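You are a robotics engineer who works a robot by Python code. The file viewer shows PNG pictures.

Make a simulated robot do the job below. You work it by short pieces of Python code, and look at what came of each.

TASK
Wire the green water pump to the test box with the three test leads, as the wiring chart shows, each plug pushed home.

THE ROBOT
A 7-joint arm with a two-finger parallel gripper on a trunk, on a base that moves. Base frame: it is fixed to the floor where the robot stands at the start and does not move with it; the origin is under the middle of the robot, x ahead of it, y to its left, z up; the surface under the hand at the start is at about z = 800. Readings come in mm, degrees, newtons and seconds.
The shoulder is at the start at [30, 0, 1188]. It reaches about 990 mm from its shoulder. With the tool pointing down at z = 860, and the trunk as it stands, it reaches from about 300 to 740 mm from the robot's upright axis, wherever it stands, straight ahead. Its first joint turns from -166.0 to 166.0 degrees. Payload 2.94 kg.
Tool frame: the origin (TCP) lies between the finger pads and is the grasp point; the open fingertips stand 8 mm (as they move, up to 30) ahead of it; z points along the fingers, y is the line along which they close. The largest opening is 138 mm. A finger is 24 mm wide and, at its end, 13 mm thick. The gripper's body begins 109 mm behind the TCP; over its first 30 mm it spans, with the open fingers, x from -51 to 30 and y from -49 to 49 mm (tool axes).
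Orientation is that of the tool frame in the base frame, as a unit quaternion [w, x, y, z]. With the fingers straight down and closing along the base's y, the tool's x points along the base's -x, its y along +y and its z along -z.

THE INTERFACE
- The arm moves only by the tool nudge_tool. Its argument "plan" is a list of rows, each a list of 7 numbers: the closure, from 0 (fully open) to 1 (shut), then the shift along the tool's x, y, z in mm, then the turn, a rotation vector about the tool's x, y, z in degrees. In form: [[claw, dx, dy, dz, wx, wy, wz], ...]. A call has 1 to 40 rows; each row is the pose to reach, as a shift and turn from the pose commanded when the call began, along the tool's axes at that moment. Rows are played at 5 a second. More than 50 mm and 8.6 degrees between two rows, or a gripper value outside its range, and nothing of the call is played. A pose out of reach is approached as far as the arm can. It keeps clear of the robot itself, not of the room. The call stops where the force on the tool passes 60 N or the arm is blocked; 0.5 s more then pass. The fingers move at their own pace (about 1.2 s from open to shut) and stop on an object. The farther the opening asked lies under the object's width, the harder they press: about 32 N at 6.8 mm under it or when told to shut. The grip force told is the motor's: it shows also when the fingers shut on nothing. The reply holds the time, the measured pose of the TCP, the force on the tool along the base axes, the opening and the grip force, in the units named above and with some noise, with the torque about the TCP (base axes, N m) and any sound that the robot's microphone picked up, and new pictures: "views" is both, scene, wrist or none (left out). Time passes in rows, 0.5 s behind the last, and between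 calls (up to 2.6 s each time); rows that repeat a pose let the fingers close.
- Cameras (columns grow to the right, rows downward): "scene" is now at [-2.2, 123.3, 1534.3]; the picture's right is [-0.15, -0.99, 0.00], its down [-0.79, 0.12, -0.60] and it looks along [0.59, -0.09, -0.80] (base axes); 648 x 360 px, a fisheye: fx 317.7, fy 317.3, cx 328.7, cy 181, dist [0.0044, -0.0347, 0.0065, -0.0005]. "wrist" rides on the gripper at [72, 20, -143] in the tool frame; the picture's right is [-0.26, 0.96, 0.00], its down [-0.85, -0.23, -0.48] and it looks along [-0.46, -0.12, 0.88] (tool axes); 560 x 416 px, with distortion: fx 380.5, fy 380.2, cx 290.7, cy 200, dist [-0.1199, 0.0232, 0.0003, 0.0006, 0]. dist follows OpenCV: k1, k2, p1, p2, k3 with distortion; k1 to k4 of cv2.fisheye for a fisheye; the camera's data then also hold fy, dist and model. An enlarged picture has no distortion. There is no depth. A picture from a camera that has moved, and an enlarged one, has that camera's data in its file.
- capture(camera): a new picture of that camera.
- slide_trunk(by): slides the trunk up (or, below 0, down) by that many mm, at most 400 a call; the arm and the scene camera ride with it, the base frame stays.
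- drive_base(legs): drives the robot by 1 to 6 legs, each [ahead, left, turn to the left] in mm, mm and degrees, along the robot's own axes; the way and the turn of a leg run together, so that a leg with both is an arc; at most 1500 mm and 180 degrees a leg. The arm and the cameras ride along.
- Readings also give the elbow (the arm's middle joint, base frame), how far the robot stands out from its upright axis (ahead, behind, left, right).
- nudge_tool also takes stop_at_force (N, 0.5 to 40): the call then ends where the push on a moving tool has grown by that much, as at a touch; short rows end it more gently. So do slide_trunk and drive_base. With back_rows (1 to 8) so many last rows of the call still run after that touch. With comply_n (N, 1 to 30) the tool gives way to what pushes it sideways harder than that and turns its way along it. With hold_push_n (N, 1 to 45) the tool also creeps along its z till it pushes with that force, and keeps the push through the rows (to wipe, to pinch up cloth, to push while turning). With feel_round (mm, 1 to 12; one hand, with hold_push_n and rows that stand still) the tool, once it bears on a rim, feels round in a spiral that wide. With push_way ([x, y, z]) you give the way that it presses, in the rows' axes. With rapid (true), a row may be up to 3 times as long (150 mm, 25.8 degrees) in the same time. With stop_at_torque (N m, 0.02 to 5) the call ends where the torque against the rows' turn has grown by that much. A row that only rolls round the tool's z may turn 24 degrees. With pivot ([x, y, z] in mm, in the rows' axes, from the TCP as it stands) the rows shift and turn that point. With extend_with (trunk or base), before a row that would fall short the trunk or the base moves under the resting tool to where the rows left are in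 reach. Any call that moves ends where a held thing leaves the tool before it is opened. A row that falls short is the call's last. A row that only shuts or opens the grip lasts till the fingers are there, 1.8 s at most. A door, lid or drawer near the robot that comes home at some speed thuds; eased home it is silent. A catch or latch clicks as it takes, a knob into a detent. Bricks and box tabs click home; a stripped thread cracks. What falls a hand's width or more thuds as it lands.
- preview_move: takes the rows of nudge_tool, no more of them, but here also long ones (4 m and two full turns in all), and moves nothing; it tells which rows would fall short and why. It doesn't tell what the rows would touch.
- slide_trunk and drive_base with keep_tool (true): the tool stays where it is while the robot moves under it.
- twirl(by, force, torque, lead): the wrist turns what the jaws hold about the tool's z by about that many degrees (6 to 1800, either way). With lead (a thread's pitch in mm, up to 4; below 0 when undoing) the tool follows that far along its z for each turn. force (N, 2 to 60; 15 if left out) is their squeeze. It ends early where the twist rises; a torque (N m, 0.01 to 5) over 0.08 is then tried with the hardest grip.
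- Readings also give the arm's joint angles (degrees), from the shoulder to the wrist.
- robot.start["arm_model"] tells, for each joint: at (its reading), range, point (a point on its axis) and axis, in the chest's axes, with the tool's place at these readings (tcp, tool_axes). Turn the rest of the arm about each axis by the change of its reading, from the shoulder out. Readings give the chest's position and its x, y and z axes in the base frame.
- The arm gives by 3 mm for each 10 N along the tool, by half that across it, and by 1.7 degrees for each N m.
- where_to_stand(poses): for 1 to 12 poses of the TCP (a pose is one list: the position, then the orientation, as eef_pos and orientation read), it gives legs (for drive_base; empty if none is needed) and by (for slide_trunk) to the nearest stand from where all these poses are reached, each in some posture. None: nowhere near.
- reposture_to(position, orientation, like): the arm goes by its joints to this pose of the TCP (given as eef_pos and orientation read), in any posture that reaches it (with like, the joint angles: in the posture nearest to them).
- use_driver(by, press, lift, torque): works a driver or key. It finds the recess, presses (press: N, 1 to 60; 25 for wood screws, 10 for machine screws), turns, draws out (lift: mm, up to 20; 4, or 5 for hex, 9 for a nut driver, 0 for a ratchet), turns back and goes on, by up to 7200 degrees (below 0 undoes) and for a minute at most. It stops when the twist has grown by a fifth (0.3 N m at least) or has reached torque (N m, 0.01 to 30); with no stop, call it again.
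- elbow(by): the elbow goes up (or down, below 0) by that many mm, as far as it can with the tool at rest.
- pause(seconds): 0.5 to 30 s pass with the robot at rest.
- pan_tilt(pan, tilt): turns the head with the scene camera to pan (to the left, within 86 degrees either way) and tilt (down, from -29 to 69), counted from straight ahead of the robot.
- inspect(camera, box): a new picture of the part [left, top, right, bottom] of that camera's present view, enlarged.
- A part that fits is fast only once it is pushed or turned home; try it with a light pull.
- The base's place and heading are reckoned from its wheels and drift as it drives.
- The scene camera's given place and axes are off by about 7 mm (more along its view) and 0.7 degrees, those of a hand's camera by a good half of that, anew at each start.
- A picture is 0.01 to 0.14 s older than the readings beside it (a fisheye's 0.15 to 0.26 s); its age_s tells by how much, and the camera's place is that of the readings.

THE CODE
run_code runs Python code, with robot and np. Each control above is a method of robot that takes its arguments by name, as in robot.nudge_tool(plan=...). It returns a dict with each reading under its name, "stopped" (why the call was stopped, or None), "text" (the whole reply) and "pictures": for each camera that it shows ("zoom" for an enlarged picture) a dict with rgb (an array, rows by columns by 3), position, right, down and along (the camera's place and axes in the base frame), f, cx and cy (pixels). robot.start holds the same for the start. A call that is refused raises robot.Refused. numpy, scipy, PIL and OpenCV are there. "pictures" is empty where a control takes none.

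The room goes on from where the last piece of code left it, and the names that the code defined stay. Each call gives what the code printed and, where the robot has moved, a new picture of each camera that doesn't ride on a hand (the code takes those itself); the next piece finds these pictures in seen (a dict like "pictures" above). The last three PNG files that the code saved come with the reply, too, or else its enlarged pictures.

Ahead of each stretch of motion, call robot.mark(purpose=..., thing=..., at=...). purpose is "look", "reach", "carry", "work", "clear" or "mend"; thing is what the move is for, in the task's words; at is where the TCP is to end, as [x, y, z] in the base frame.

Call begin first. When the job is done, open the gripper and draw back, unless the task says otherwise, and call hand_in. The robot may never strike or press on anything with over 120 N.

Request:
begin()

```text
The code runs in /workdir/runs/start0.
t: 0.0
eef_pos: [389.5, -256.1, 1216.9]
orientation: [0.0, 0.0, 1.0, 0.0]
wrist_force: [0.3, -0.2, -0.7]
ft_torque: [-0.02, -0.01, 0.0]
gripper_width: 138.0
gripper_force: 0.0
joint angles: [20.0, 10.0, -17.7, 94.1, 3.1, 76.4, -38.1]
elbow: [117.5, -40.4, 1536.7]
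trunk travel left (down, up): [-408.0, 45.0]
robot x, y, heading: [-1.6, -2.7, -0.1]
stands out: [442.0, 283.0, 283.0, 349.0]
chest position: [0.3, -0.7, 1189.2]
chest axes: [[1.0, 0.0, 0.0], [0.0, 1.0, 0.0], [0.0, 0.0, 1.0]]
head pan, tilt: [-8.6, 53.3]
at 0 s; pictures: scene
```

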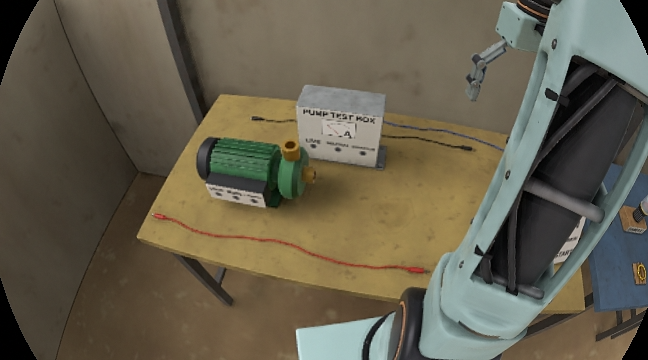

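```python
print(robot.start.keys())
print(robot.start['arm_model'])
from PIL import Image
def save(p,name):
    Image.fromarray(p['rgb']).save(name)
s=robot.start['pictures']
for k,v in s.items():
    print(k,{a:b for a,b in v.items() if a!='rgb'})
r=robot.inspect(camera='scene',box=[270,70,410,180]); save(r['pictures']['zoom'],'a.png'); print({a:b for a,b in r['pictures']['zoom'].items() if a!='rgb'}, r['pictures']['zoom']['rgb'].shape)
r=robot.inspect(camera='scene',box=[180,120,330,230]); save(r['pictures']['zoom'],'b.png')
r=robot.capture(camera='wrist'); save(r['pictures']['wrist'],'c.png'); print({a:b for a,b in r['pictures']['wrist'].items() if a!='rgb'})
```

```text
dict_keys(['stopped', 'text', 't', 'eef_pos', 'orientation', 'wrist_force', 'ft_torque', 'gripper_width', 'gripper_force', 'joint angles', 'elbow', 'trunk travel left (down, up)', 'robot x, y, heading', 'stands out', 'chest position', 'chest axes', 'head pan, tilt', 'pictures', 'arm_model'])
{'at': [19.99, 10.04, -17.67, 94.07, 3.12, 76.37, -38.11], 'range': [[-164.0, 164.0], [-84.0, 118.0], [-147.0, 147.0], [2.0, 147.0], [-164.0, 164.0], [-115.0, 115.0], [-172.0, 172.0]], 'point': [[30.0, 0.0, -140.0], [30.0, 0.0, 0.0], [47.7, -6.4, 106.3], [115.6, -42.2, 348.8], [208.7, -112.9, 355.6], [390.6, -255.8, 299.5], [390.6, -255.8, 229.5]], 'axis': [[0.0, 0.0, -1.0], [0.3418, 0.9398, 0.0], [0.1638, -0.0596, 0.9847], [0.6066, 0.7932, -0.0529], [0.7644, -0.6002, -0.2356], [0.6176, 0.7865, 0.0], [0.0, -0.0001, -1.0]], 'slides': [False, False, False, False, False, False, False], 'tcp': [390.6, -255.8, 27.5], 'tool_axes': [[-1.0, 0.0005, 0.0], [0.0005, 1.0, -0.0001], [0.0, -0.0001, -1.0]]}
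scene {'position': array([  -2.2,  123.3, 1534.3]), 'right': array([-0.149 , -0.9888,  0.    ]), 'down': array([-0.7932,  0.1195, -0.5971]), 'along': array([ 0.5905, -0.089 , -0.8021]), 'f': 317.7, 'cx': 328.7, 'cy': 181.0, 'fy': 317.3, 'dist': array([ 0.0044, -0.0347,  0.0065, -0.0005]), 'model': 'fisheye', 'age_s': 0.202}
wrist {'position': array([ 317.3, -236.8, 1358. ]), 'right': array([0.2625, 0.9649, 0.    ]), 'down': array([ 0.8478, -0.2307,  0.4775]), 'along': array([ 0.4607, -0.1253, -0.8787]), 'f': 380.5, 'cx': 290.7, 'cy': 200.0, 'fy': 380.2, 'dist': array([-0.1199,  0.0232,  0.0003,  0.0006,  0.    ]), 'model': 'radial', 'age_s': 0.102}
{'position': array([  -2.2,  123.3, 1534.3]), 'right': array([-0.149 , -0.9888,  0.    ]), 'down': array([-0.7932,  0.1195, -0.5971]), 'along': array([ 0.5905, -0.089 , -0.8021]), 'f': 1382.7, 'cx': 269.8, 'cy': 584.2, 'age_s': 0.202} (648, 648, 3)
{'position': array([ 317.3, -236.8, 1358. ]), 'right': array([0.2625, 0.9649, 0.    ]), 'down': array([ 0.8478, -0.2307,  0.4775]), 'along': array([ 0.4607, -0.1253, -0.8787]), 'f': 380.5, 'cx': 290.7, 'cy': 200.0, 'fy': 380.2, 'dist': array([-0.1199,  0.0232,  0.0003,  0.0006,  0.    ]), 'model': 'radial', 'age_s': 0.102}
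at 0 s; pictures: a.png, b.png, c.png
```

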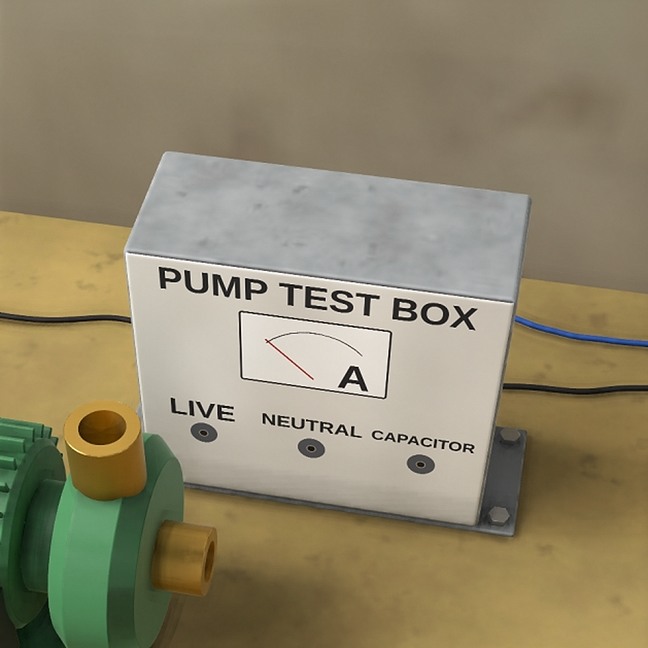

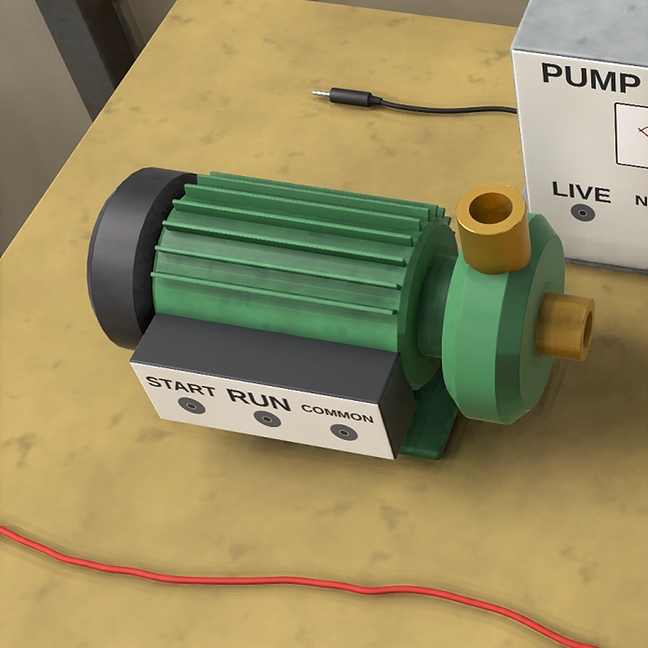

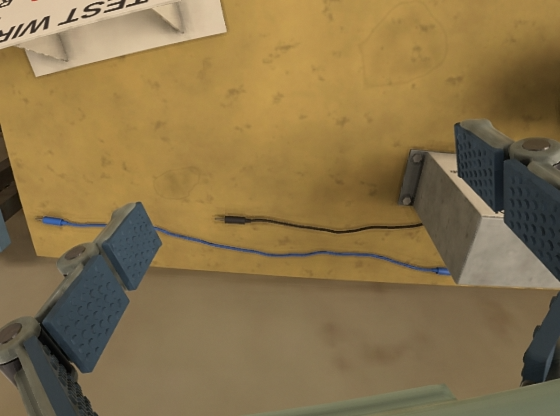

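```python
r=robot.inspect(camera='scene',box=[520,190,620,290]); save(r['pictures']['zoom'],'a.png')
r=robot.inspect(camera='wrist',box=[0,0,240,120]); save(r['pictures']['zoom'],'b.png')
r=robot.capture(camera='scene'); Image.fromarray(r['pictures']['scene']['rgb']).resize((1296,720),Image.LANCZOS).save('c.png')
```

```text
at 0 s; pictures: a.png, b.png, c.png
```

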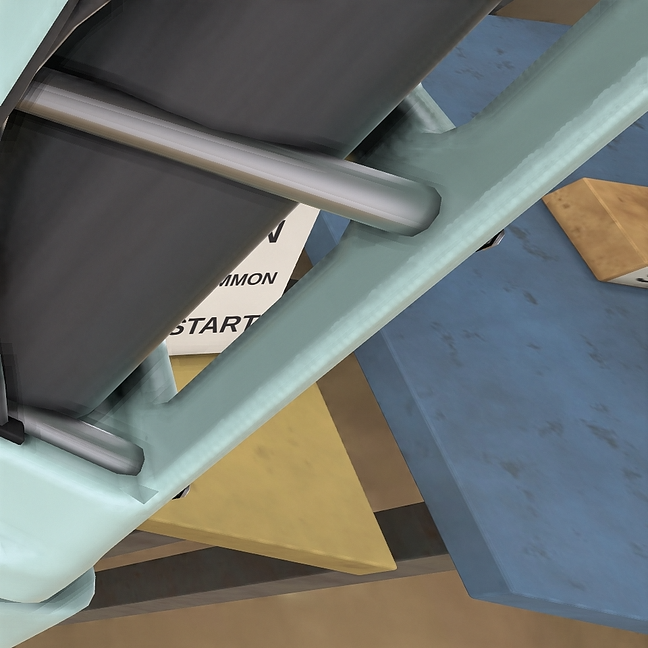

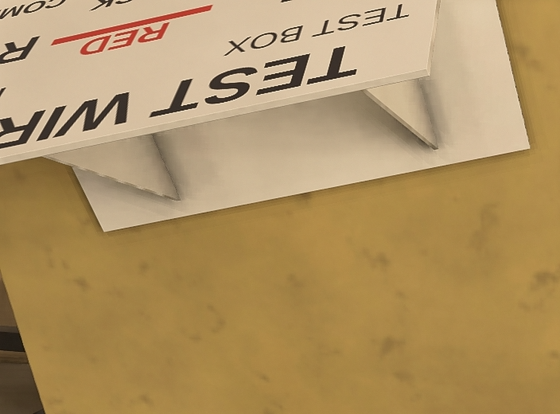

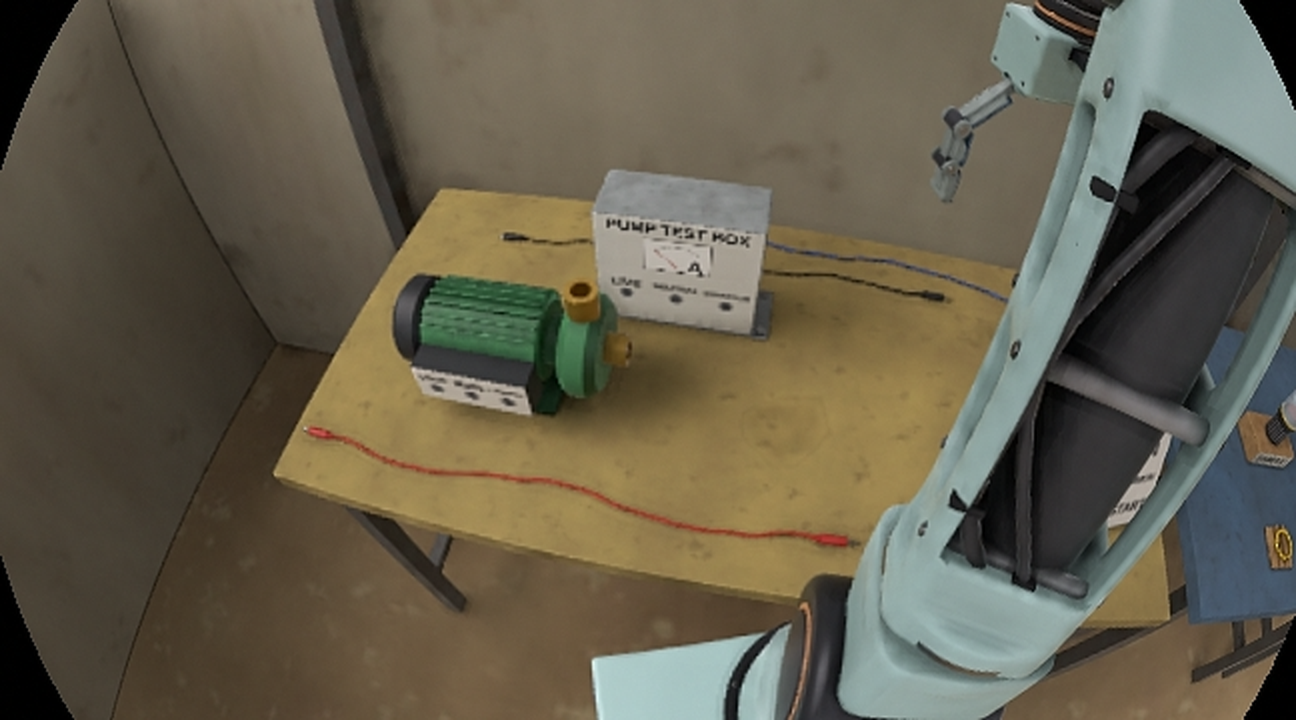

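```python
import cv2
from scipy.spatial.transform import Rotation as Rot
def ray(p,u,v):
    K=np.array([[p['f'],0,p['cx']],[0,p.get('fy',p['f']),p['cy']],[0,0,1.]])
    pt=np.array([[[u,v]]],float)
    m=p.get('model')
    if m=='fisheye': x,y=cv2.fisheye.undistortPoints(pt,K,np.array(p['dist'],float))[0,0]
    elif m=='radial': x,y=cv2.undistortPointsIter(pt,K,np.array(p['dist'],float),None,None,(3,100,1e-9))[0,0]
    else: x,y=(u-p['cx'])/p['f'],(v-p['cy'])/p['f']
    d=x*np.array(p['right'])+y*np.array(p['down'])+np.array(p['along'])
    return np.array(p['position'],float),d/np.linalg.norm(d)
def onz(p,u,v,z):
    o,d=ray(p,u,v); return o+d*(z-o[2])/d[2]
def onplane(p,u,v,P0,n):
    o,d=ray(p,u,v); return o+d*np.dot(np.array(P0)-o,n)/np.dot(d,n)
def proj(p,X):
    X=np.array(X,float)-p['position']
    c=np.array([[[X@p['right'],X@p['down'],X@p['along']]]])
    K=np.array([[p['f'],0,p['cx']],[0,p.get('fy',p['f']),p['cy']],[0,0,1.]])
    m=p.get('model')
    if m=='fisheye': return cv2.fisheye.projectPoints(c,np.zeros(3),np.zeros(3),K,np.array(p['dist'],float))[0][0,0]
    if m=='radial': return cv2.projectPoints(c,np.zeros(3),np.zeros(3),K,np.array(p['dist'],float))[0][0,0]
    c=c[0,0]; return np.array([p['cx']+p['f']*c[0]/c[2],p['cy']+p['f']*c[1]/c[2]])
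def tri(rays):
    A=np.zeros((3,3));b=np.zeros(3)
    for o,d in rays:
        M=np.eye(3)-np.outer(d,d);A+=M;b+=M@o
    X=np.linalg.solve(A,b)
    return X,[float(np.linalg.norm(np.cross(X-o,d))) for o,d in rays]
np.set_printoptions(precision=1,suppress=True)
S0=robot.start['pictures']['scene'];W0=robot.start['pictures']['wrist']
for n,(u,v) in dict(tFL=(138,237),tBL=(220,95),tFR=(584,309),redL=(159,216),redR=(416,270),blkL=(257,118),blkR=(467,148),boxR=(377,166),pumpfoot=(277,207)).items():
    print(n,onz(S0,u,v,800))
for n,(u,v) in dict(blueR=(52,220),blkR=(235,219),blueL=(440,270),tBR=(37,255),chart1=(37,77),chart2=(227,31)).items():
    print(n,onz(W0,u,v,800))
print(tri([ray(S0,467,148),ray(W0,235,219)]))
Z={}
Z['redL']=robot.inspect(camera='scene',box=[135,190,195,250])['pictures']['zoom']; save(Z['redL'],'a.png')
Z['redR']=robot.inspect(camera='scene',box=[385,240,445,300])['pictures']['zoom']; save(Z['redR'],'b.png')
Z['blkRw']=robot.inspect(camera='wrist',box=[190,185,280,252])['pictures']['zoom']; save(Z['blkRw'],'c.png')
```

```text
tFL [420.3 618.9 800. ]
tBL [1019.   401.2  800. ]
tFR [ -30.8 -622.   800. ]
redL [485.7 554.8 800. ]
redR [ 232.3 -132.   800. ]
blkL [848.4 249.3 800. ]
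blkR [ 606.3 -440.1  800. ]
boxR [ 572.5 -110.5  800. ]
pumpfoot [471.5 195.4 800. ]
blueR [ 536.1 -744.   800. ]
blkR [ 620.6 -418.6  800. ]
blueL [830.5 -82.4 800. ]
tBR [ 597.8 -821.   800. ]
chart1 [ 305.8 -629.8  800. ]
chart2 [ 331.4 -331.5  800. ]
(array([ 593.9, -414.1,  829.2]), [11.409012841020468, 11.409012841020338])
at 0 s; pictures: a.png, b.png, c.png
```

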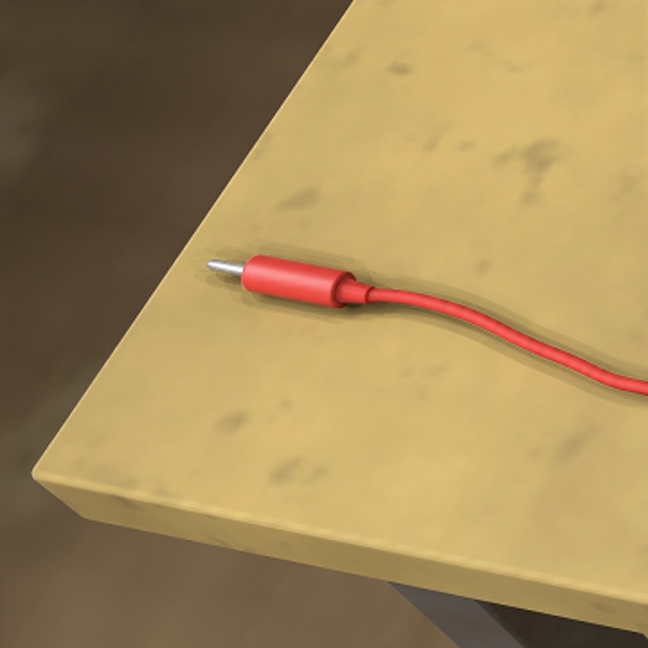

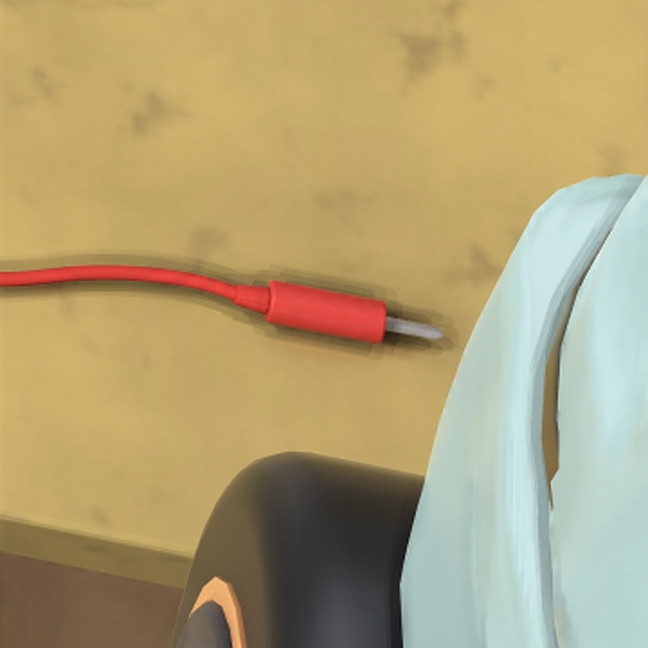

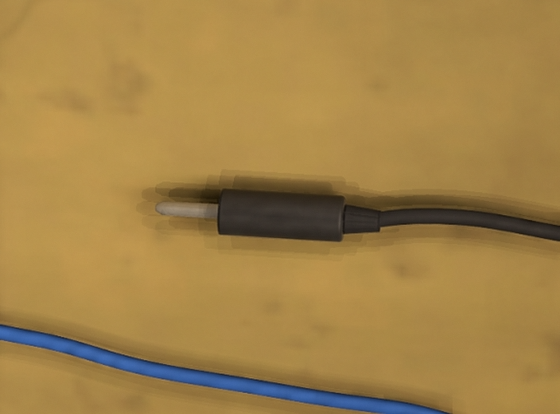

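```python
Z['box']=robot.inspect(camera='scene',box=[290,80,394,184])['pictures']['zoom']; save(Z['box'],'a.png')
Z['pump']=robot.inspect(camera='scene',box=[197,150,287,240])['pictures']['zoom']; save(Z['pump'],'b.png')
Z['boxw']=robot.inspect(camera='wrist',box=[370,130,560,300])['pictures']['zoom']; save(Z['boxw'],'c.png')
for k in ['box','pump','boxw']: print({a:b for a,b in Z[k].items() if a!='rgb'},Z[k]['rgb'].shape)
```

```text
{'position': array([  -2.2,  123.3, 1534.3]), 'right': array([-0.1, -1. ,  0. ]), 'down': array([-0.8,  0.1, -0.6]), 'along': array([ 0.6, -0.1, -0.8]), 'f': 1883.7, 'cx': 240.1, 'cy': 630.2, 'age_s': 0.202} (648, 648, 3)
{'position': array([  -2.2,  123.3, 1534.3]), 'right': array([-0.1, -1. ,  0. ]), 'down': array([-0.8,  0.1, -0.6]), 'along': array([ 0.6, -0.1, -0.8]), 'f': 2066.1, 'cx': 921.1, 'cy': 224.6, 'age_s': 0.202} (648, 648, 3)
{'position': array([ 317.3, -236.8, 1358. ]), 'right': array([0.3, 1. , 0. ]), 'down': array([ 0.8, -0.2,  0.5]), 'along': array([ 0.5, -0.1, -0.9]), 'f': 864.0, 'cx': -138.3, 'cy': 170.0, 'age_s': 0.102} (414, 560, 3)
at 0 s; pictures: a.png, b.png, c.png
```

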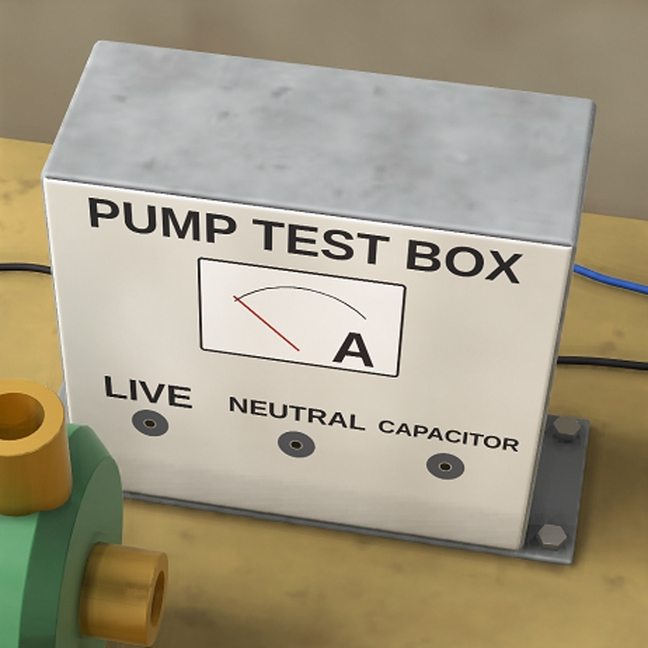

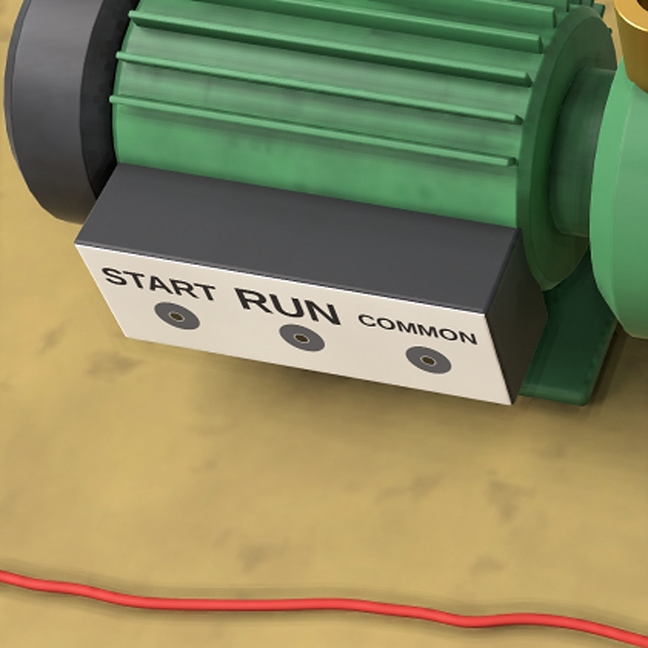

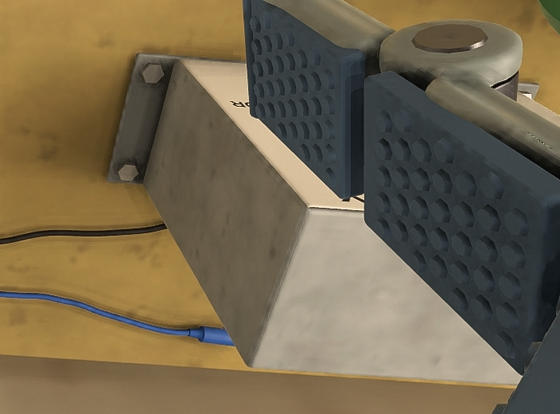

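```python
B=Z['box'];BW=Z['boxw'];P=Z['pump']
pairs=dict(boltF=((552,536),(153,72)),boltB=((566,428),(127,171)),topFR=((571,245),(309,207)),topBR=((595,100),(250,366)),botFR=((522,549),(178,59)),flFR=((571,561),(136,54)))
for k,(a,b) in pairs.items():
    print(k,*tri([ray(B,*a),ray(BW,*b)]))
a=onz(B,45,178,1000);b=onz(B,571,245,1000);print(a,b,np.degrees(np.arctan2(*(a-b)[:2])),np.linalg.norm(a-b))
a=onz(P,76,243,900);b=onz(P,485,313,900);print(a,b,np.degrees(np.arctan2(*(a-b)[:2])),np.linalg.norm(a-b))
print('foot',onz(P,585,403,802))
for k,(t,f,b) in dict(redL=((207,264),(245,271),(345,291)),redR=((443,334),(385,323),(268,302))).items():
    T,F,Bk=[onz(Z[k],*q,807) for q in (t,f,b)]
    print(k,T,F,Bk,np.linalg.norm(T-F),np.linalg.norm(F-Bk),np.degrees(np.arctan2((T-Bk)[1],(T-Bk)[0])))
T,F,Bk=[onz(Z['blkRw'],*q,807) for q in ((155,208),(219,212),(345,219))]
print(T,F,Bk,np.linalg.norm(T-F),np.linalg.norm(F-Bk),np.linalg.norm(onz(Z['blkRw'],280,191,807)-onz(Z['blkRw'],278,238,807)))
print('blueL back',onz(BW,203,335,807),onz(BW,232,339,807))
```

```text
boltF [ 566.8 -112.4  823.4] [10.02993691038179, 10.029936910381556]
boltB [ 635.8 -137.7  824.1] [10.20658810419936, 10.20658810419916]
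topFR [ 561.2  -95.5 1016.1] [6.94141226111067, 6.941412261110659]
topBR [ 644.7 -127.9 1021.1] [7.031924116857342, 7.031924116857381]
botFR [561.5 -95.8 823.3] [10.437177276839547, 10.437177276839353]
flFR [ 555.  -120.   816.1] [9.63741237236683, 9.637412372366907]
[ 643.7  110.9 1000. ] [ 568.7 -102.3 1000. ] 19.38669187038961 226.03995570689221
[504. 372. 900.] [448.4 219.  900. ] 19.964016499234308 162.76937332052847
foot [466.4 193.8 802. ]
redL [490.2 580.1 807. ] [485.4 566.6 807. ] [472.1 531.1 807. ] 14.382874402819379 37.907848706651414 69.74721758864463
redR [ 216.9 -165.1  807. ] [ 222.8 -148.7  807. ] [ 234.5 -115.3  807. ] 17.40687201884124 35.39609988393475 -109.49142980087149
[ 607.3 -450.3  807. ] [ 613.2 -433.6  807. ] [ 624.6 -400.5  807. ] 17.715299456821427 34.973453251304235 15.405799586308424
blueL back [825.5 -88.6 807. ] [835.8 -66.2 807. ]
at 0 s; pictures: none, as the robot has not moved
```

```python
def Rtool(psi,a):
    psi,a=np.radians([psi,a])
    z=np.array([np.sin(a)*np.cos(psi),np.sin(a)*np.sin(psi),-np.cos(a)])
    y=np.array([-np.sin(psi),np.cos(psi),0]); return np.column_stack([np.cross(y,z),y,z])
def q_of(R):
    x,y,z,w=Rot.from_matrix(R).as_quat(); return [w,x,y,z]
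def R_of(q): return Rot.from_quat([q[1],q[2],q[3],q[0]]).as_matrix()
def pose(p,R): return [float(v) for v in p]+[float(v) for v in q_of(R)]
def row(c,p,R,p0,R0):
    return [float(c)]+[float(v) for v in R0.T@(np.array(p)-p0)]+[float(v) for v in np.degrees(Rot.from_matrix(R0.T@R).as_rotvec())]
TH=-19.8
U=np.array([np.cos(np.radians(TH)),np.sin(np.radians(TH)),0]);V=np.array([-U[1],U[0],0]);EZ=np.array([0,0,1.])
def uv(p): return np.array([np.dot(p,U),np.dot(p,V),p[2]])
def xy(u,v,z): return u*U+v*V+z*EZ
boxS=[onplane(B,*q,[572,-104,810],U) for q in ((150,423),(296,444),(445,466))]
pumpS=[onplane(P,*q,[448,219,900],U) for q in ((177,316),(302,338),(429,360))]
for s_ in boxS+pumpS: print(s_,uv(s_))
p0=np.array(robot.start['eef_pos']);R0=R_of(robot.start['orientation'])
def tcp(g,psi,a): R=Rtool(psi,a); return np.array(g,float)-23*R[:,2],R
G=dict(redL=tcp([477,545,807],70,15),redR=tcp([230,-128,807],-109.5,25),blkL=tcp([842,245,807],70,15),blueL=tcp([825,-80,807],70,10),blkR=tcp([610,-420,807],-110,25),
 live=tcp(boxS[0]-25*U,TH,25),cap=tcp(boxS[2]-25*U,TH,25),start=tcp(pumpS[0]-25*U,TH,15),common=tcp(pumpS[2]-25*U,TH,15))
for k,(p,R) in G.items():
    print(k,p,uv(p),robot.preview_move(plan=[row(0.7,p,R,p0,R0)])['text'])
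    print('   ',robot.where_to_stand(poses=[pose(p,R)])['text'])
print(robot.where_to_stand(poses=[pose(*G[k]) for k in G if k not in('redR','blkR')]))
```

```text
[635.4  72.2 848.7] [573.4 283.2 848.7]
[610.6   3.3 849. ] [573.4 209.9 849. ]
[585.7 -65.8 848.9] [573.4 136.5 848.9]
[493.3 344.9 860.2] [347.3 491.6 860.2]
[475.7 296.1 859.8] [347.3 439.7 859.8]
[458.1 247.1 859.7] [347.3 387.6 859.7]
redL [475.  539.4 829.2] [264.2 668.4 829.2] every row is in reach
    legs: [[0.0, 150.0, 0.0]]
by: 0.0
redR [ 233.2 -118.8  827.8] [259.7 -32.8 827.8] would fall short: row 1 (row 1: joint 4 at its end (1 is at the shoulder); short by 136.0 mm and 35.0 degrees; another posture of the arm reaches the last pose; with extend_with the robot looks for a place from which the rows are in reach)
    legs: []
by: 0.0
blkL [840.  239.4 829.2] [709.2 509.8 829.2] would fall short: row 1 (row 1: the arm is stretched; short by 134.0 mm and 12.0 degrees; no clear posture reaches the last pose from here; it does with the base 200.0 mm ahead and 0.0 to the left; with extend_with the robot looks for a place from which the rows are in reach)
    legs: [[300.0, 75.0, 0.0]]
by: -300.0
blueL [823.6 -83.8 829.7] [803.3 200.2 829.7] would fall short: row 1 (row 1: the arm is stretched; short by 111.0 mm and 13.0 degrees; no clear posture reaches the last pose from here; it does with the base 200.0 mm ahead and 0.0 to the left; with extend_with the robot looks for a place from which the rows are in reach)
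    legs: [[300.0, 75.0, 0.0]]
by: -300.0
blkR [ 613.3 -410.9  827.8] [ 716.2 -178.8  827.8] every row is in reach
    legs: [[150.0, -75.0, 0.0]]
by: -300.0
live [602.8  84.  869.5] [538.7 283.2 869.5] every row is in reach
    legs: []
by: 0.0
cap [553.1 -54.1 869.8] [538.7 136.5 869.8] every row is in reach
    legs: []
by: 0.0
start [464.2 355.4 882.4] [316.4 491.6 882.4] every row is in reach
    legs: []
by: 0.0
common [429.  257.6 881.9] [316.4 387.6 881.9] every row is in reach
    legs: []
by: 0.0
{'stopped': None, 'text': 'legs: [[300.0, 75.0, 0.0], [0.0, 0.0, 30.0]]\nby: -300.0', 'legs': [[300.0, 75.0, 0.0], [0.0, 0.0, 30.0]], 'by': -300.0, 'pictures': {}}
at 0 s; pictures: scene
```

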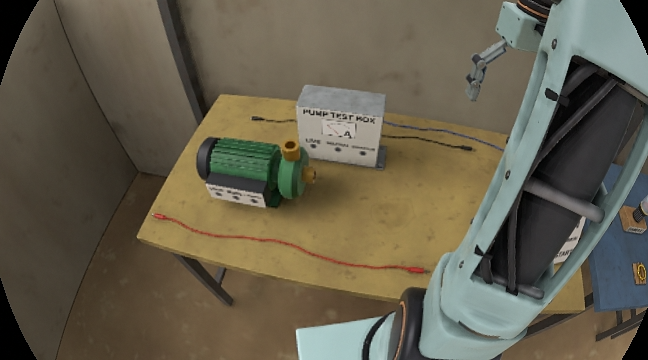

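```python
robot.mark(purpose='look',thing='room between the trunk and the table',at=[389.5,-256.1,1216.9])
r=robot.pan_tilt(pan=5,tilt=69)
print(r['text'])
S1=r['pictures']['scene']
Image.fromarray(S1['rgb']).resize((1296,720),Image.LANCZOS).save('c.png')
print({a:b for a,b in S1.items() if a!='rgb'})
```

```text
t: 1.2
eef_pos: [389.5, -256.1, 1216.9]
orientation: [0.0, 0.0, 1.0, 0.0]
wrist_force: [-0.3, 0.1, 1.1]
ft_torque: [-0.01, -0.01, -0.02]
gripper_width: 138.0
gripper_force: 0.0
joint angles: [20.0, 10.0, -17.7, 94.1, 3.1, 76.4, -38.1]
elbow: [117.5, -40.4, 1536.7]
trunk travel left (down, up): [-408.0, 45.0]
robot x, y, heading: [-1.6, -2.7, -0.1]
stands out: [442.0, 283.0, 283.0, 349.0]
chest position: [0.3, -0.7, 1189.2]
chest axes: [[1.0, 0.0, 0.0], [0.0, 1.0, 0.0], [0.0, 0.0, 1.0]]
head pan, tilt: [5.1, 68.8]
{'position': array([ -21.3,  140.2, 1515.7]), 'right': array([ 0.1, -1. ,  0. ]), 'down': array([-0.9, -0.1, -0.4]), 'along': array([ 0.4,  0. , -0.9]), 'f': 317.7, 'cx': 328.7, 'cy': 181.0, 'fy': 317.3, 'dist': array([ 0., -0.,  0., -0.]), 'model': 'fisheye', 'age_s': 0.218}
at 1 s; pictures: scene, c.png
```

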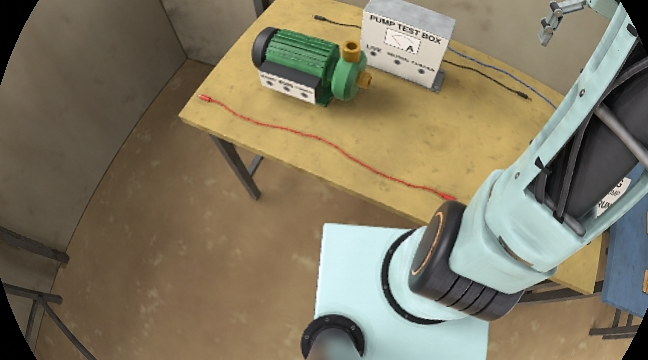

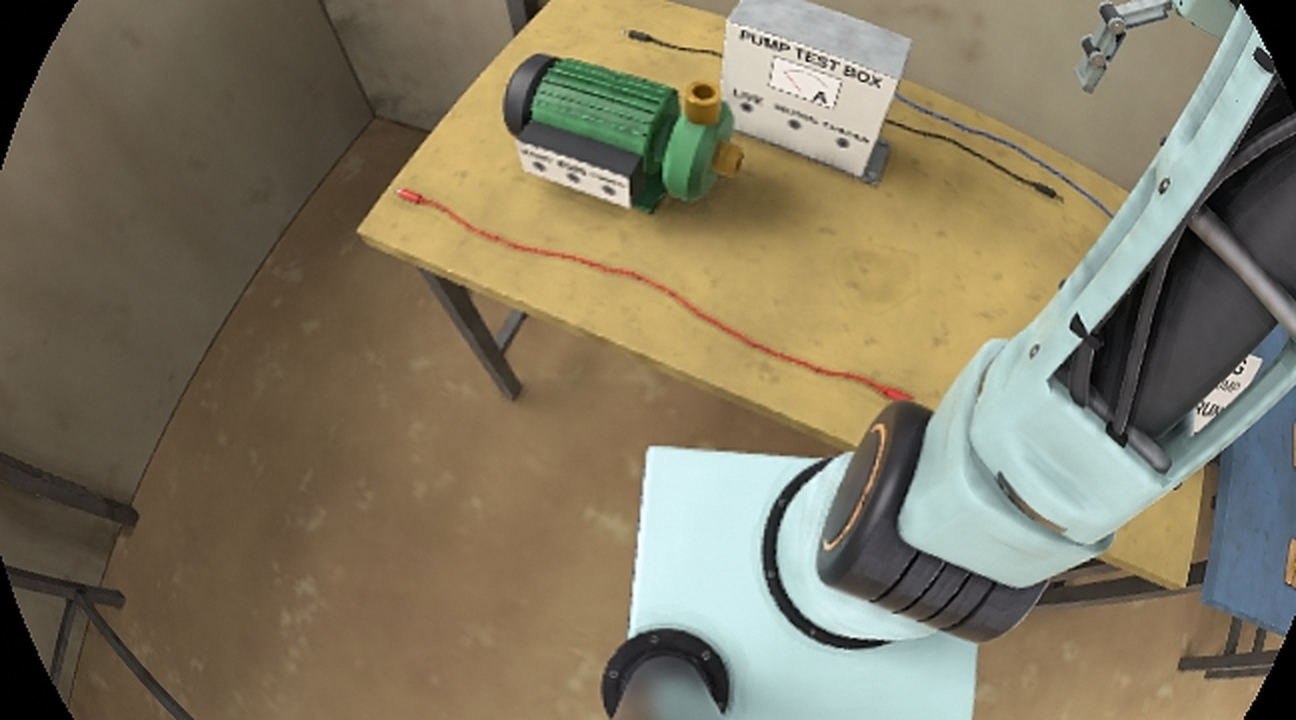

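```python
print(tri([ray(S0,297,329),ray(S1,325,224)]))
for z in (900,950,1000,1030):
    print(z,onz(S1,325,224,z),onz(S0,297,329,z),'ring',onz(S1,383,275,z),onz(S1,433,322,z),onz(S1,412,231,z),'right edge',onz(S1,488,330,z),'mast',onz(S1,333,345,z))
AM=robot.start['arm_model']
def fk(q):
    R=np.eye(3);t=np.zeros(3);pts=[]
    for i in range(7):
        a=np.array(AM['axis'][i]);a/=np.linalg.norm(a);p=np.array(AM['point'][i])
        pts.append(R@p+t)
        Ri=Rot.from_rotvec(a*np.radians(q[i]-AM['at'][i])).as_matrix()
        t=R@(p-Ri@p)+t;R=R@Ri
    return R@np.array(AM['tcp'])+t,R@np.array(AM['tool_axes']).T,pts
from scipy.optimize import least_squares
LO=np.array(AM['range'])[:,0];HI=np.array(AM['range'])[:,1]
def ik(p,R,q0,stand=(0,0,0),cz=1189.2,w=0.02):
    Rs=Rot.from_euler('z',stand[2],degrees=True).as_matrix()
    pl=Rs.T@(np.array(p)-[stand[0],stand[1],cz]);Rl=Rs.T@R
    q0=np.clip(q0,LO+1,HI-1)
    def f(q):
        a,b,_=fk(q); return np.r_[a-pl,300*Rot.from_matrix(b@Rl.T).as_rotvec(),w*(q-q0)]
    s=least_squares(f,q0,bounds=(LO,HI)); return s.x,np.linalg.norm(s.fun[:6])
q0=np.array(robot.start['joint angles'])
for k,(p,R) in G.items(): print(k,*ik(p,R,q0))
```

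```text
(array([  80.4,  154.6, 1088.9]), [0.389009519624498, 0.3890095196244793])
900 [125.1 160.6 900. ] [115.8 168.4 900. ] ring [ 32.   39.6 900. ] [-58.9 -67.2 900. ] [124.  -15.7 900. ] right edge [ -80.9 -193.   900. ] mast [-111.2  124.1  900. ]
950 [113.2 158.9 950. ] [106.5 164.8 950. ] ring [ 27.7  47.7 950. ] [-55.9 -50.4 950. ] [112.2  -3.1 950. ] right edge [ -76.1 -166.   950. ] mast [-103.9  125.4  950. ]
1000 [ 101.3  157.3 1000. ] [  97.2  161.3 1000. ] ring [  23.4   55.9 1000. ] [ -52.8  -33.5 1000. ] [ 100.4    9.6 1000. ] right edge [ -71.2 -138.9 1000. ] mast [ -96.6  126.7 1000. ]
1030 [  94.2  156.3 1030. ] [  91.6  159.1 1030. ] ring [  20.8   60.8 1030. ] [ -51.   -23.4 1030. ] [  93.3   17.2 1030. ] right edge [ -68.3 -122.7 1030. ] mast [ -92.2  127.5 1030. ]
redL [-46.3  67.7   3.8  63.1   3.7  35.4 -25.4] 0.008643094585041748
redR [-18.8  46.7 -20.2 146.9  78.1  -8.6  35.6] 0.01993106564365634
blkL [-12.3  92.5   4.2  11.    9.3  59.8 -61. ] 74.07038435958596
blueL [  9.8  91.8   6.1  11.    3.9  68.  -81.1] 59.91682838293863
blkR [ 16.9  86.6 -35.   31.6  11.2  63.2  85.5] 0.04879990208848674
live [-36.8  51.3 -28.1 105.1  34.3   9.3   8.7] 0.016902052131883817
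cap [ -5.5  42.2  -8.8 118.6  30.5  -4.7 -10.9] 0.014906184876437968
start [-68.1  52.9 -31.2  95.   19.8  32.3  52.6] 0.01992661129670614
common [-67.7  45.  -33.4 115.2  28.5  20.3  37.5] 0.022398833086783452
at 1 s; pictures: none, as the robot has not moved
```

```python
for zz in (780,900):
  for yy in (0,):
    rows=[]
    for t in np.linspace(0.2,1,5):
        R=Rtool(0,-65*t); rows.append(row(0,p0*(1-t)+np.array([330,yy,zz])*t,R,p0,R0))
    xs=list(range(300,-41,-20))
    for x in xs: rows.append(row(0,[x,yy,zz],R,p0,R0))
    print(zz,yy,[(i+6,x) for i,x in enumerate(xs)])
    try: print(robot.preview_move(plan=rows)['text'])
    except Exception as e: print(e)
```

```text
780 0 [(6, 300), (7, 280), (8, 260), (9, 240), (10, 220), (11, 200), (12, 180), (13, 160), (14, 140), (15, 120), (16, 100), (17, 80), (18, 60), (19, 40), (20, 20), (21, 0), (22, -20), (23, -40)]
would fall short: row 16, 17, 18, 19, 20, 21, 22, 23 (row 16: the arm would meet the robot's body; short by 12.0 mm and 0.0 degrees; no clear posture reaches the last pose from here; it does with the base -100.0 mm ahead and 0.0 to the left and the trunk moved by -300.0; with extend_with the robot looks for a place from which the rows are in reach)
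900 0 [(6, 300), (7, 280), (8, 260), (9, 240), (10, 220), (11, 200), (12, 180), (13, 160), (14, 140), (15, 120), (16, 100), (17, 80), (18, 60), (19, 40), (20, 20), (21, 0), (22, -20), (23, -40)]
would fall short: row 16, 17, 18, 19, 20, 21, 22, 23 (row 16: the arm would meet the robot's body; short by 12.0 mm and 0.0 degrees; the last pose is in reach with the trunk moved by -400.0 mm; with extend_with the robot looks for a place from which the rows are in reach)
at 1 s; pictures: scene
```

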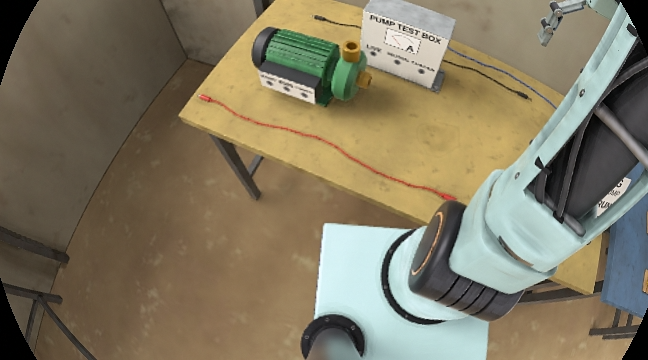

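```python
from scipy.interpolate import PchipInterpolator, CubicSpline
from scipy.spatial.transform import Slerp
ST=dict(r)
def cur(): return np.array(ST['eef_pos'],float),R_of(ST['orientation'])
def clo(w): return float(np.clip(1-w/138.,0,1))
def path(wps,c0,c1,step=42,astep=7.5,start=None,ease=True,cfrac=1.0):
    """smooth path through waypoints [(p,R),...]; gives list of (c,p,R)"""
    ps,Rs=start or cur()
    Ps=[ps]+[np.array(w[0],float) for w in wps];Rr=[Rs]+[w[1] for w in wps]
    d=[max(np.linalg.norm(Ps[i+1]-Ps[i])/step,np.degrees(Rot.from_matrix(Rr[i].T@Rr[i+1]).magnitude())/astep,1e-3) for i in range(len(wps))]
    s=np.r_[0,np.cumsum(d)]
    fp=PchipInterpolator(s,np.array(Ps)) if len(wps)>1 else (lambda t:np.array([Ps[0]+(Ps[1]-Ps[0])*x/s[-1] for x in np.atleast_1d(t)]))
    fr=Slerp(s,Rot.from_matrix(np.array(Rr)))
    t=np.linspace(0,s[-1],600);PP=fp(t);RR=fr(t)
    ds=np.maximum(np.linalg.norm(np.diff(PP,axis=0),axis=1)/step,np.degrees((RR[:-1].inv()*RR[1:]).magnitude())/astep)
    L=np.r_[0,np.cumsum(ds)]
    n=max(1,int(np.ceil(L[-1]+(1.6 if ease else 0))))
    w=np.ones(n)
    if ease and n>=3:
        w[0]=0.5;w[-1]=0.35
        if n>=5: w[-2]=0.75
    f=np.cumsum(w)/w.sum()
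    tt=np.clip(np.interp(f*L[-1],L,t),0,s[-1])
    return [(c0+(c1-c0)*min(1,x/cfrac),p,R) for x,p,R in zip(f,fp(tt),fr(tt).as_matrix())]
def rows_of(pl):
    p0,R0=cur(); return [row(c,p,R,p0,R0) for c,p,R in pl]
VIEWS=[]
def show(r):
    p=np.array(r['eef_pos']);R=R_of(r['orientation'])
    print('t',r['t'],'stop',r['stopped'],'p',p,'uv',uv(p),'psi %.1f lean %.1f roll %.1f'%(np.degrees(np.arctan2(-R[0,1],R[1,1])),np.degrees(np.arcsin(-R[2,0])),np.degrees(np.arcsin(R[2,1]))),'F',r['wrist_force'],'w',r['gripper_width'],r['gripper_force'],'q',r['joint angles'])
    extra=[l for l in r['text'].split('\n') if l.split(':')[0] not in ('t','eef_pos','orientation','wrist_force','ft_torque','gripper_width','gripper_force','joint angles','elbow','trunk travel left (down, up)','robot x, y, heading','stands out','chest position','chest axes','head pan, tilt')]
    if extra: print(extra)
def go(pl,**kw):
    global ST
    r=robot.nudge_tool(plan=rows_of(pl),**kw); ST=dict(r); show(r); return r
def snap(name=None,up=2):
    r=robot.capture(camera='wrist');p=dict(r['pictures']['wrist']);p['tp'],p['tR']=cur();p['w']=ST['gripper_width'];VIEWS.append(p)
    if name: Image.fromarray(p['rgb']).resize((560*up,416*up),Image.LANCZOS).save(name)
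    return p
def zoom(cam,box,name=None):
    p=dict(robot.inspect(camera=cam,box=[int(round(b)) for b in box])['pictures']['zoom']);p['tp'],p['tR']=cur()
    if name: save(p,name)
    return p
W0=dict(W0);W0['tp'],W0['tR']=p0,R0;W0['w']=138;VIEWS.append(W0)
print(ST['orientation'],ST['eef_pos'],robot.capture(camera='wrist').keys())
print('room corner',uv(onz(S0,139,172,0)),uv(onz(S0,166,176,0)),uv(onz(S1,187,58,0)),uv(onz(S1,213,64,0)))
print('front edge',[uv(onz(S1,*q,800)) for q in ((179,115),(300,166),(420,219),(595,291))],'back',uv(onz(S0,220,95,800)),uv(onz(S0,490,131,800)),uv(onz(W0,37,255,800)),uv(onz(W0,440,284,800)))
A=tcp([477,545,807],70,10);Bq=tcp(pumpS[1]-25*U,TH,10);C=tcp([230,-128,807],-109.5,25);D=tcp(boxS[0]-25*U,TH,25)
up=lambda P,h:(P[0]+[0,0,h],P[1])
pl=path([up(A,100),A,up(Bq,30),Bq,up(Bq,120),up(C,120),C,up(D,50),D],0.7,0.7,step=130,astep=22,ease=False)
print(len(pl),robot.preview_move(plan=rows_of(pl))['text'])
q=q0
for i,(c,p,R) in enumerate(pl):
    q,e=ik(p,R,q);print(i+1,p,q,round(e,1))
```

```text
[0.0, 0.0, 1.0, 0.0] [389.5, -256.1, 1216.9] dict_keys(['stopped', 'text', 'taken', 'pictures'])
room corner [ 893.8 1665.1    0. ] [ 905.2 1415.8    0. ] [ 891.7 1668.5    0. ] [ 905.3 1429.8    0. ]
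front edge [array([189. , 725.4, 800. ]), array([191.3, 322.8, 800. ]), array([188.2,   3.4, 800. ]), array([ 199. , -616.3,  800. ])] back [822.9 722.7 800. ] [ 832.4 -314.3  800. ] [ 840.6 -570.   800. ] [843.6 213.8 800. ]
24 would fall short: row 17, 18, 19, 20 (row 17: joint 4 at its end (1 is at the shoulder); short by 22.0 mm and 3.0 degrees; another posture of the arm reaches the last pose; with extend_with the robot looks for a place from which the rows are in reach)
1 [ 403.  -131.  1214.2] [ 10.8   2.   -9.3 103.7   1.2  73.9 -26.4] 0.0
2 [ 416.5   -6.2 1205.6] [  1.6   0.2  -0.2 107.1   1.4  71.3 -14.8] 0.0
3 [ 429.9  117.9 1189.5] [ -8.    4.6   7.9 104.8   0.9  68.   -4.1] 0.0
4 [ 443.1  240.3 1163.7] [-18.3  14.4  13.2  97.2  -2.2  64.8   4.1] 0.0
5 [ 455.9  359.  1124.1] [-28.5  27.7  15.4  85.   -6.7  62.8   7.3] 0.0
6 [ 467.6  467.3 1061.9] [-36.7  43.6  16.5  69.3 -11.2  61.5   3.5] 0.0
7 [475.2 537.7 960.6] [-40.6  59.7  18.4  56.9 -15.4  56.5  -9. ] 0.0
8 [475.6 541.2 834.9] [-41.1  71.8  17.9  54.6 -17.8  46.5 -13.1] 0.0
9 [472.1 510.2 840.6] [-43.6  65.3  10.2  65.9 -13.8  39.8   7.4] 0.0
10 [463.5 435.9 866.7] [-45.3  54.    1.9  84.3  -8.6  32.5  24.9] 0.0
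11 [454.3 356.1 894.8] [-47.3  44.7  -6.   98.4  -3.5  29.   39.4] 0.0
12 [448.8 308.4 911.6] [-51.1  40.9 -13.5 103.9   1.1  30.3  54.7] 0.0
13 [448.5 305.9 946.5] [-53.   37.3 -15.9 103.3   1.5  35.4  59.2] 0.0
14 [ 438.3  285.9 1001.7] [-58.4  31.4 -21.9 103.9  -0.4  44.   71.3] 0.0
15 [386.8 184.1 996.5] [-64.8  24.4 -31.9 120.3  -4.   40.5  89.3] 0.0
16 [330.   72.1 988.3] [-68.3  17.4 -42.8 136.6 -10.5  35.2 102.5] 0.0
17 [273.4 -39.6 975.4] [-70.8  19.3 -61.4 147.   -8.2  29.2 101.9] 9.0
18 [ 234.4 -116.6  952.8] [-56.5  33.6 -64.4 147.   13.6  26.   87.7] 22.4
19 [ 233.2 -118.8  844.4] [-31.1  47.6 -32.7 147.   24.6   2.3  90.2] 4.8
20 [274.1 -96.4 838. ] [-36.6  48.2 -31.3 146.9  19.4  -4.3  84.9] 0.0
21 [378.5 -39.1 863.9] [-48.   45.7 -37.8 136.2  11.7   5.2  78.9] 0.0
22 [486.3  20.1 890.6] [-47.5  44.9 -36.8 121.4   4.3  12.9  70.4] 0.0
23 [582.2  72.7 914.4] [-38.3  44.4 -27.8 107.4  -2.4  16.1  55.2] 0.0
24 [602.8  84.  869.5] [-30.1  49.  -19.4 105.1  -7.6   7.9  46.8] 0.0
at 1 s; pictures: scene
```

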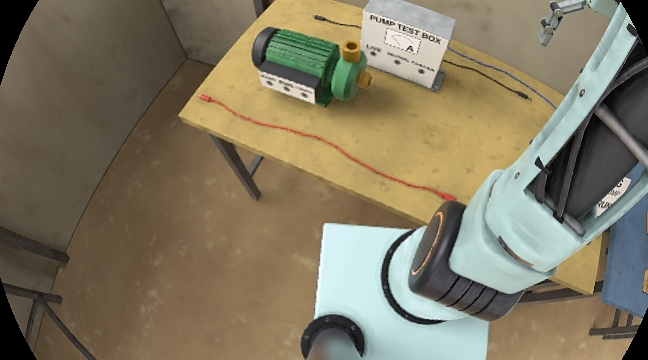

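```python
tgt=xy(-80,150,0);tcp_after=tgt+xy(389,-256,1217)
robot.mark(purpose='reach',thing='red test lead',at=[float(v) for v in tcp_after])
r=robot.drive_base(legs=[[-52,165,-19.7]]);ST=dict(r);show(r);print(r['robot x, y, heading'],uv([*r['robot x, y, heading'][:2],0]))
robot.mark(purpose='look',thing='pump, test box and wiring chart',at=[float(v) for v in r['eef_pos']])
r=robot.pan_tilt(pan=-5,tilt=54);ST=dict(r)
S2=r['pictures']['scene']
Image.fromarray(S2['rgb']).resize((1296,720),Image.LANCZOS).save('a.png')
w=snap('b.png')
```

```text
t 3.3 stop None p [ 260.9 -203.6 1215.8] uv [ 314.4 -103.2 1215.8] psi -19.6 lean 0.1 roll 0.0 F [-0.3, -0.9, -0.2] w 138.0 0.0 q [20.0, 10.0, -17.7, 94.1, 3.1, 76.3, -38.1]
[-21.5, 166.8, -19.4] [-76.7 149.7   0. ]
at 4 s; pictures: scene, a.png, b.png
```

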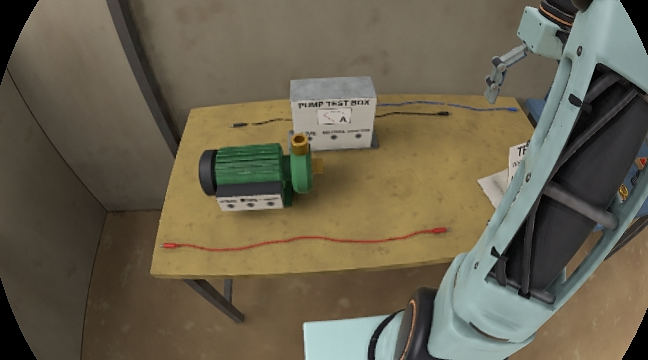

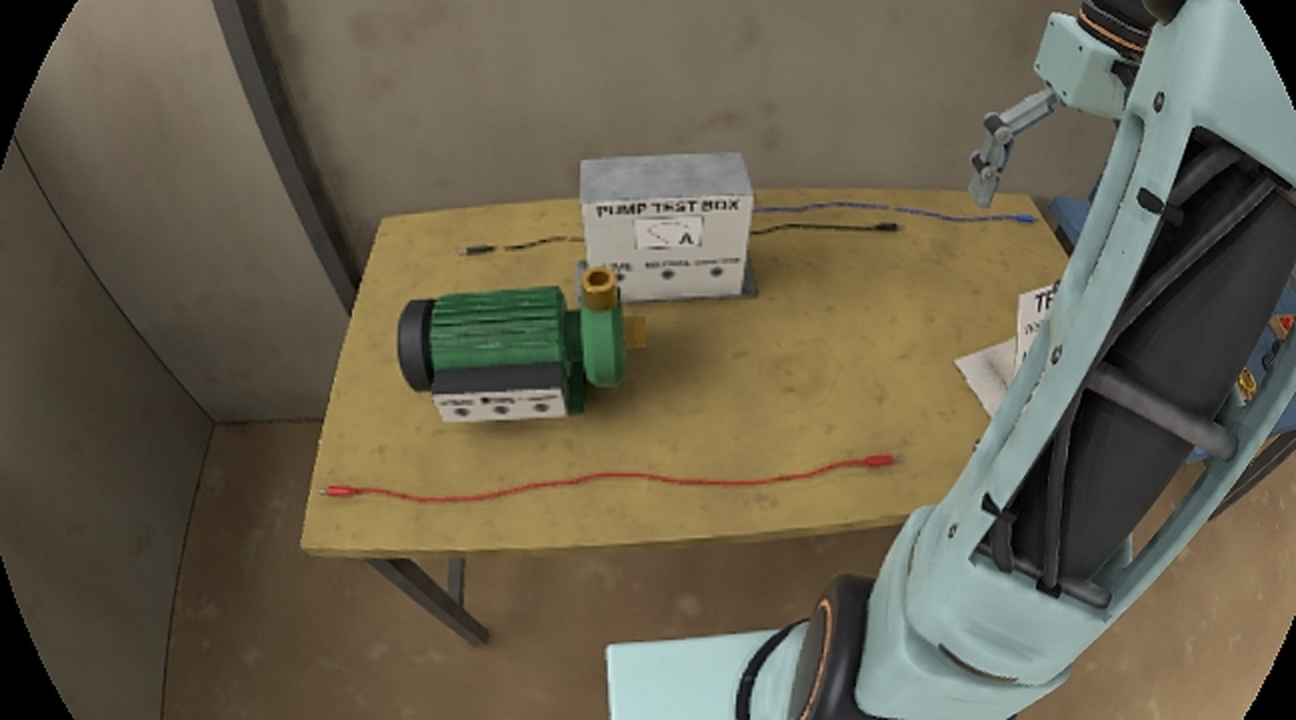

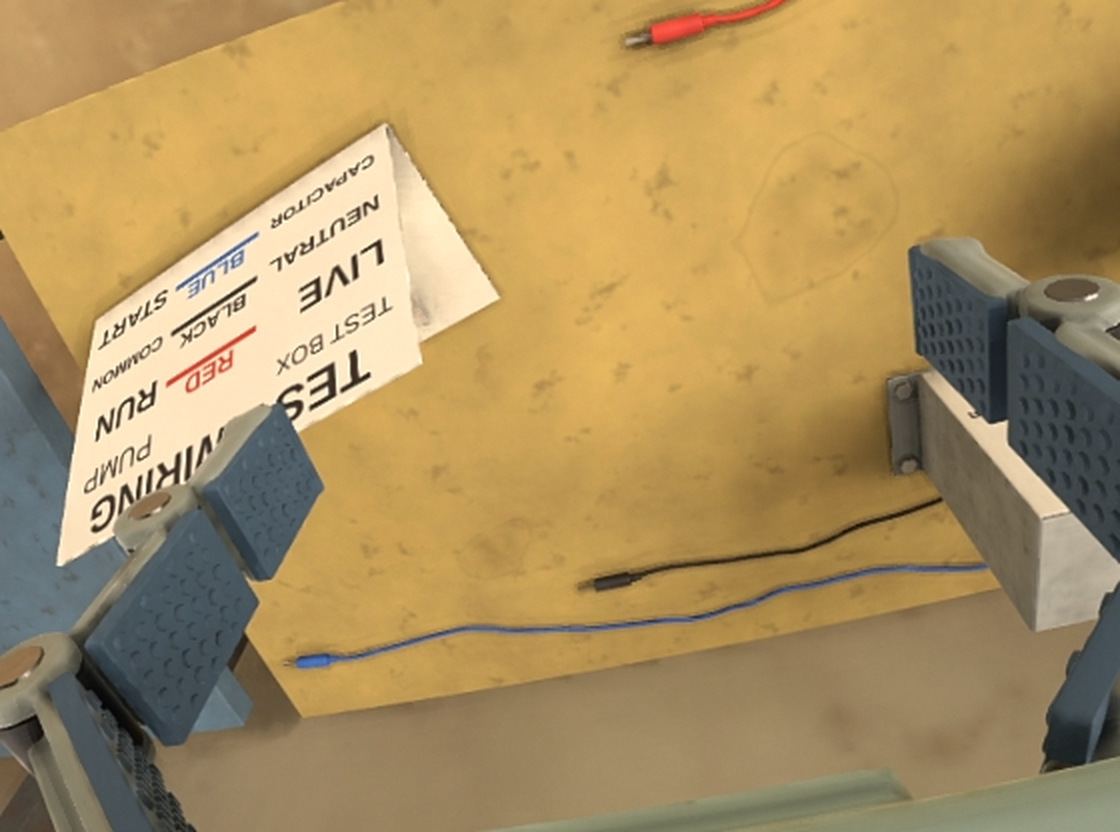

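```python
z=zoom('wrist',[10,50,260,290]);Image.fromarray(z['rgb'][::-1,::-1]).save('a.png')
Z['pump2']=zoom('scene',[207,160,297,250],'b.png')
Z['redL2']=zoom('scene',[140,215,200,275],'c.png')
Z['box2']=zoom('scene',[282,65,386,169]);Z['redR2']=zoom('scene',[408,200,468,260]);Z['blkL2']=zoom('scene',[210,95,270,155])
```

```text
at 4 s; pictures: a.png, b.png, c.png
```

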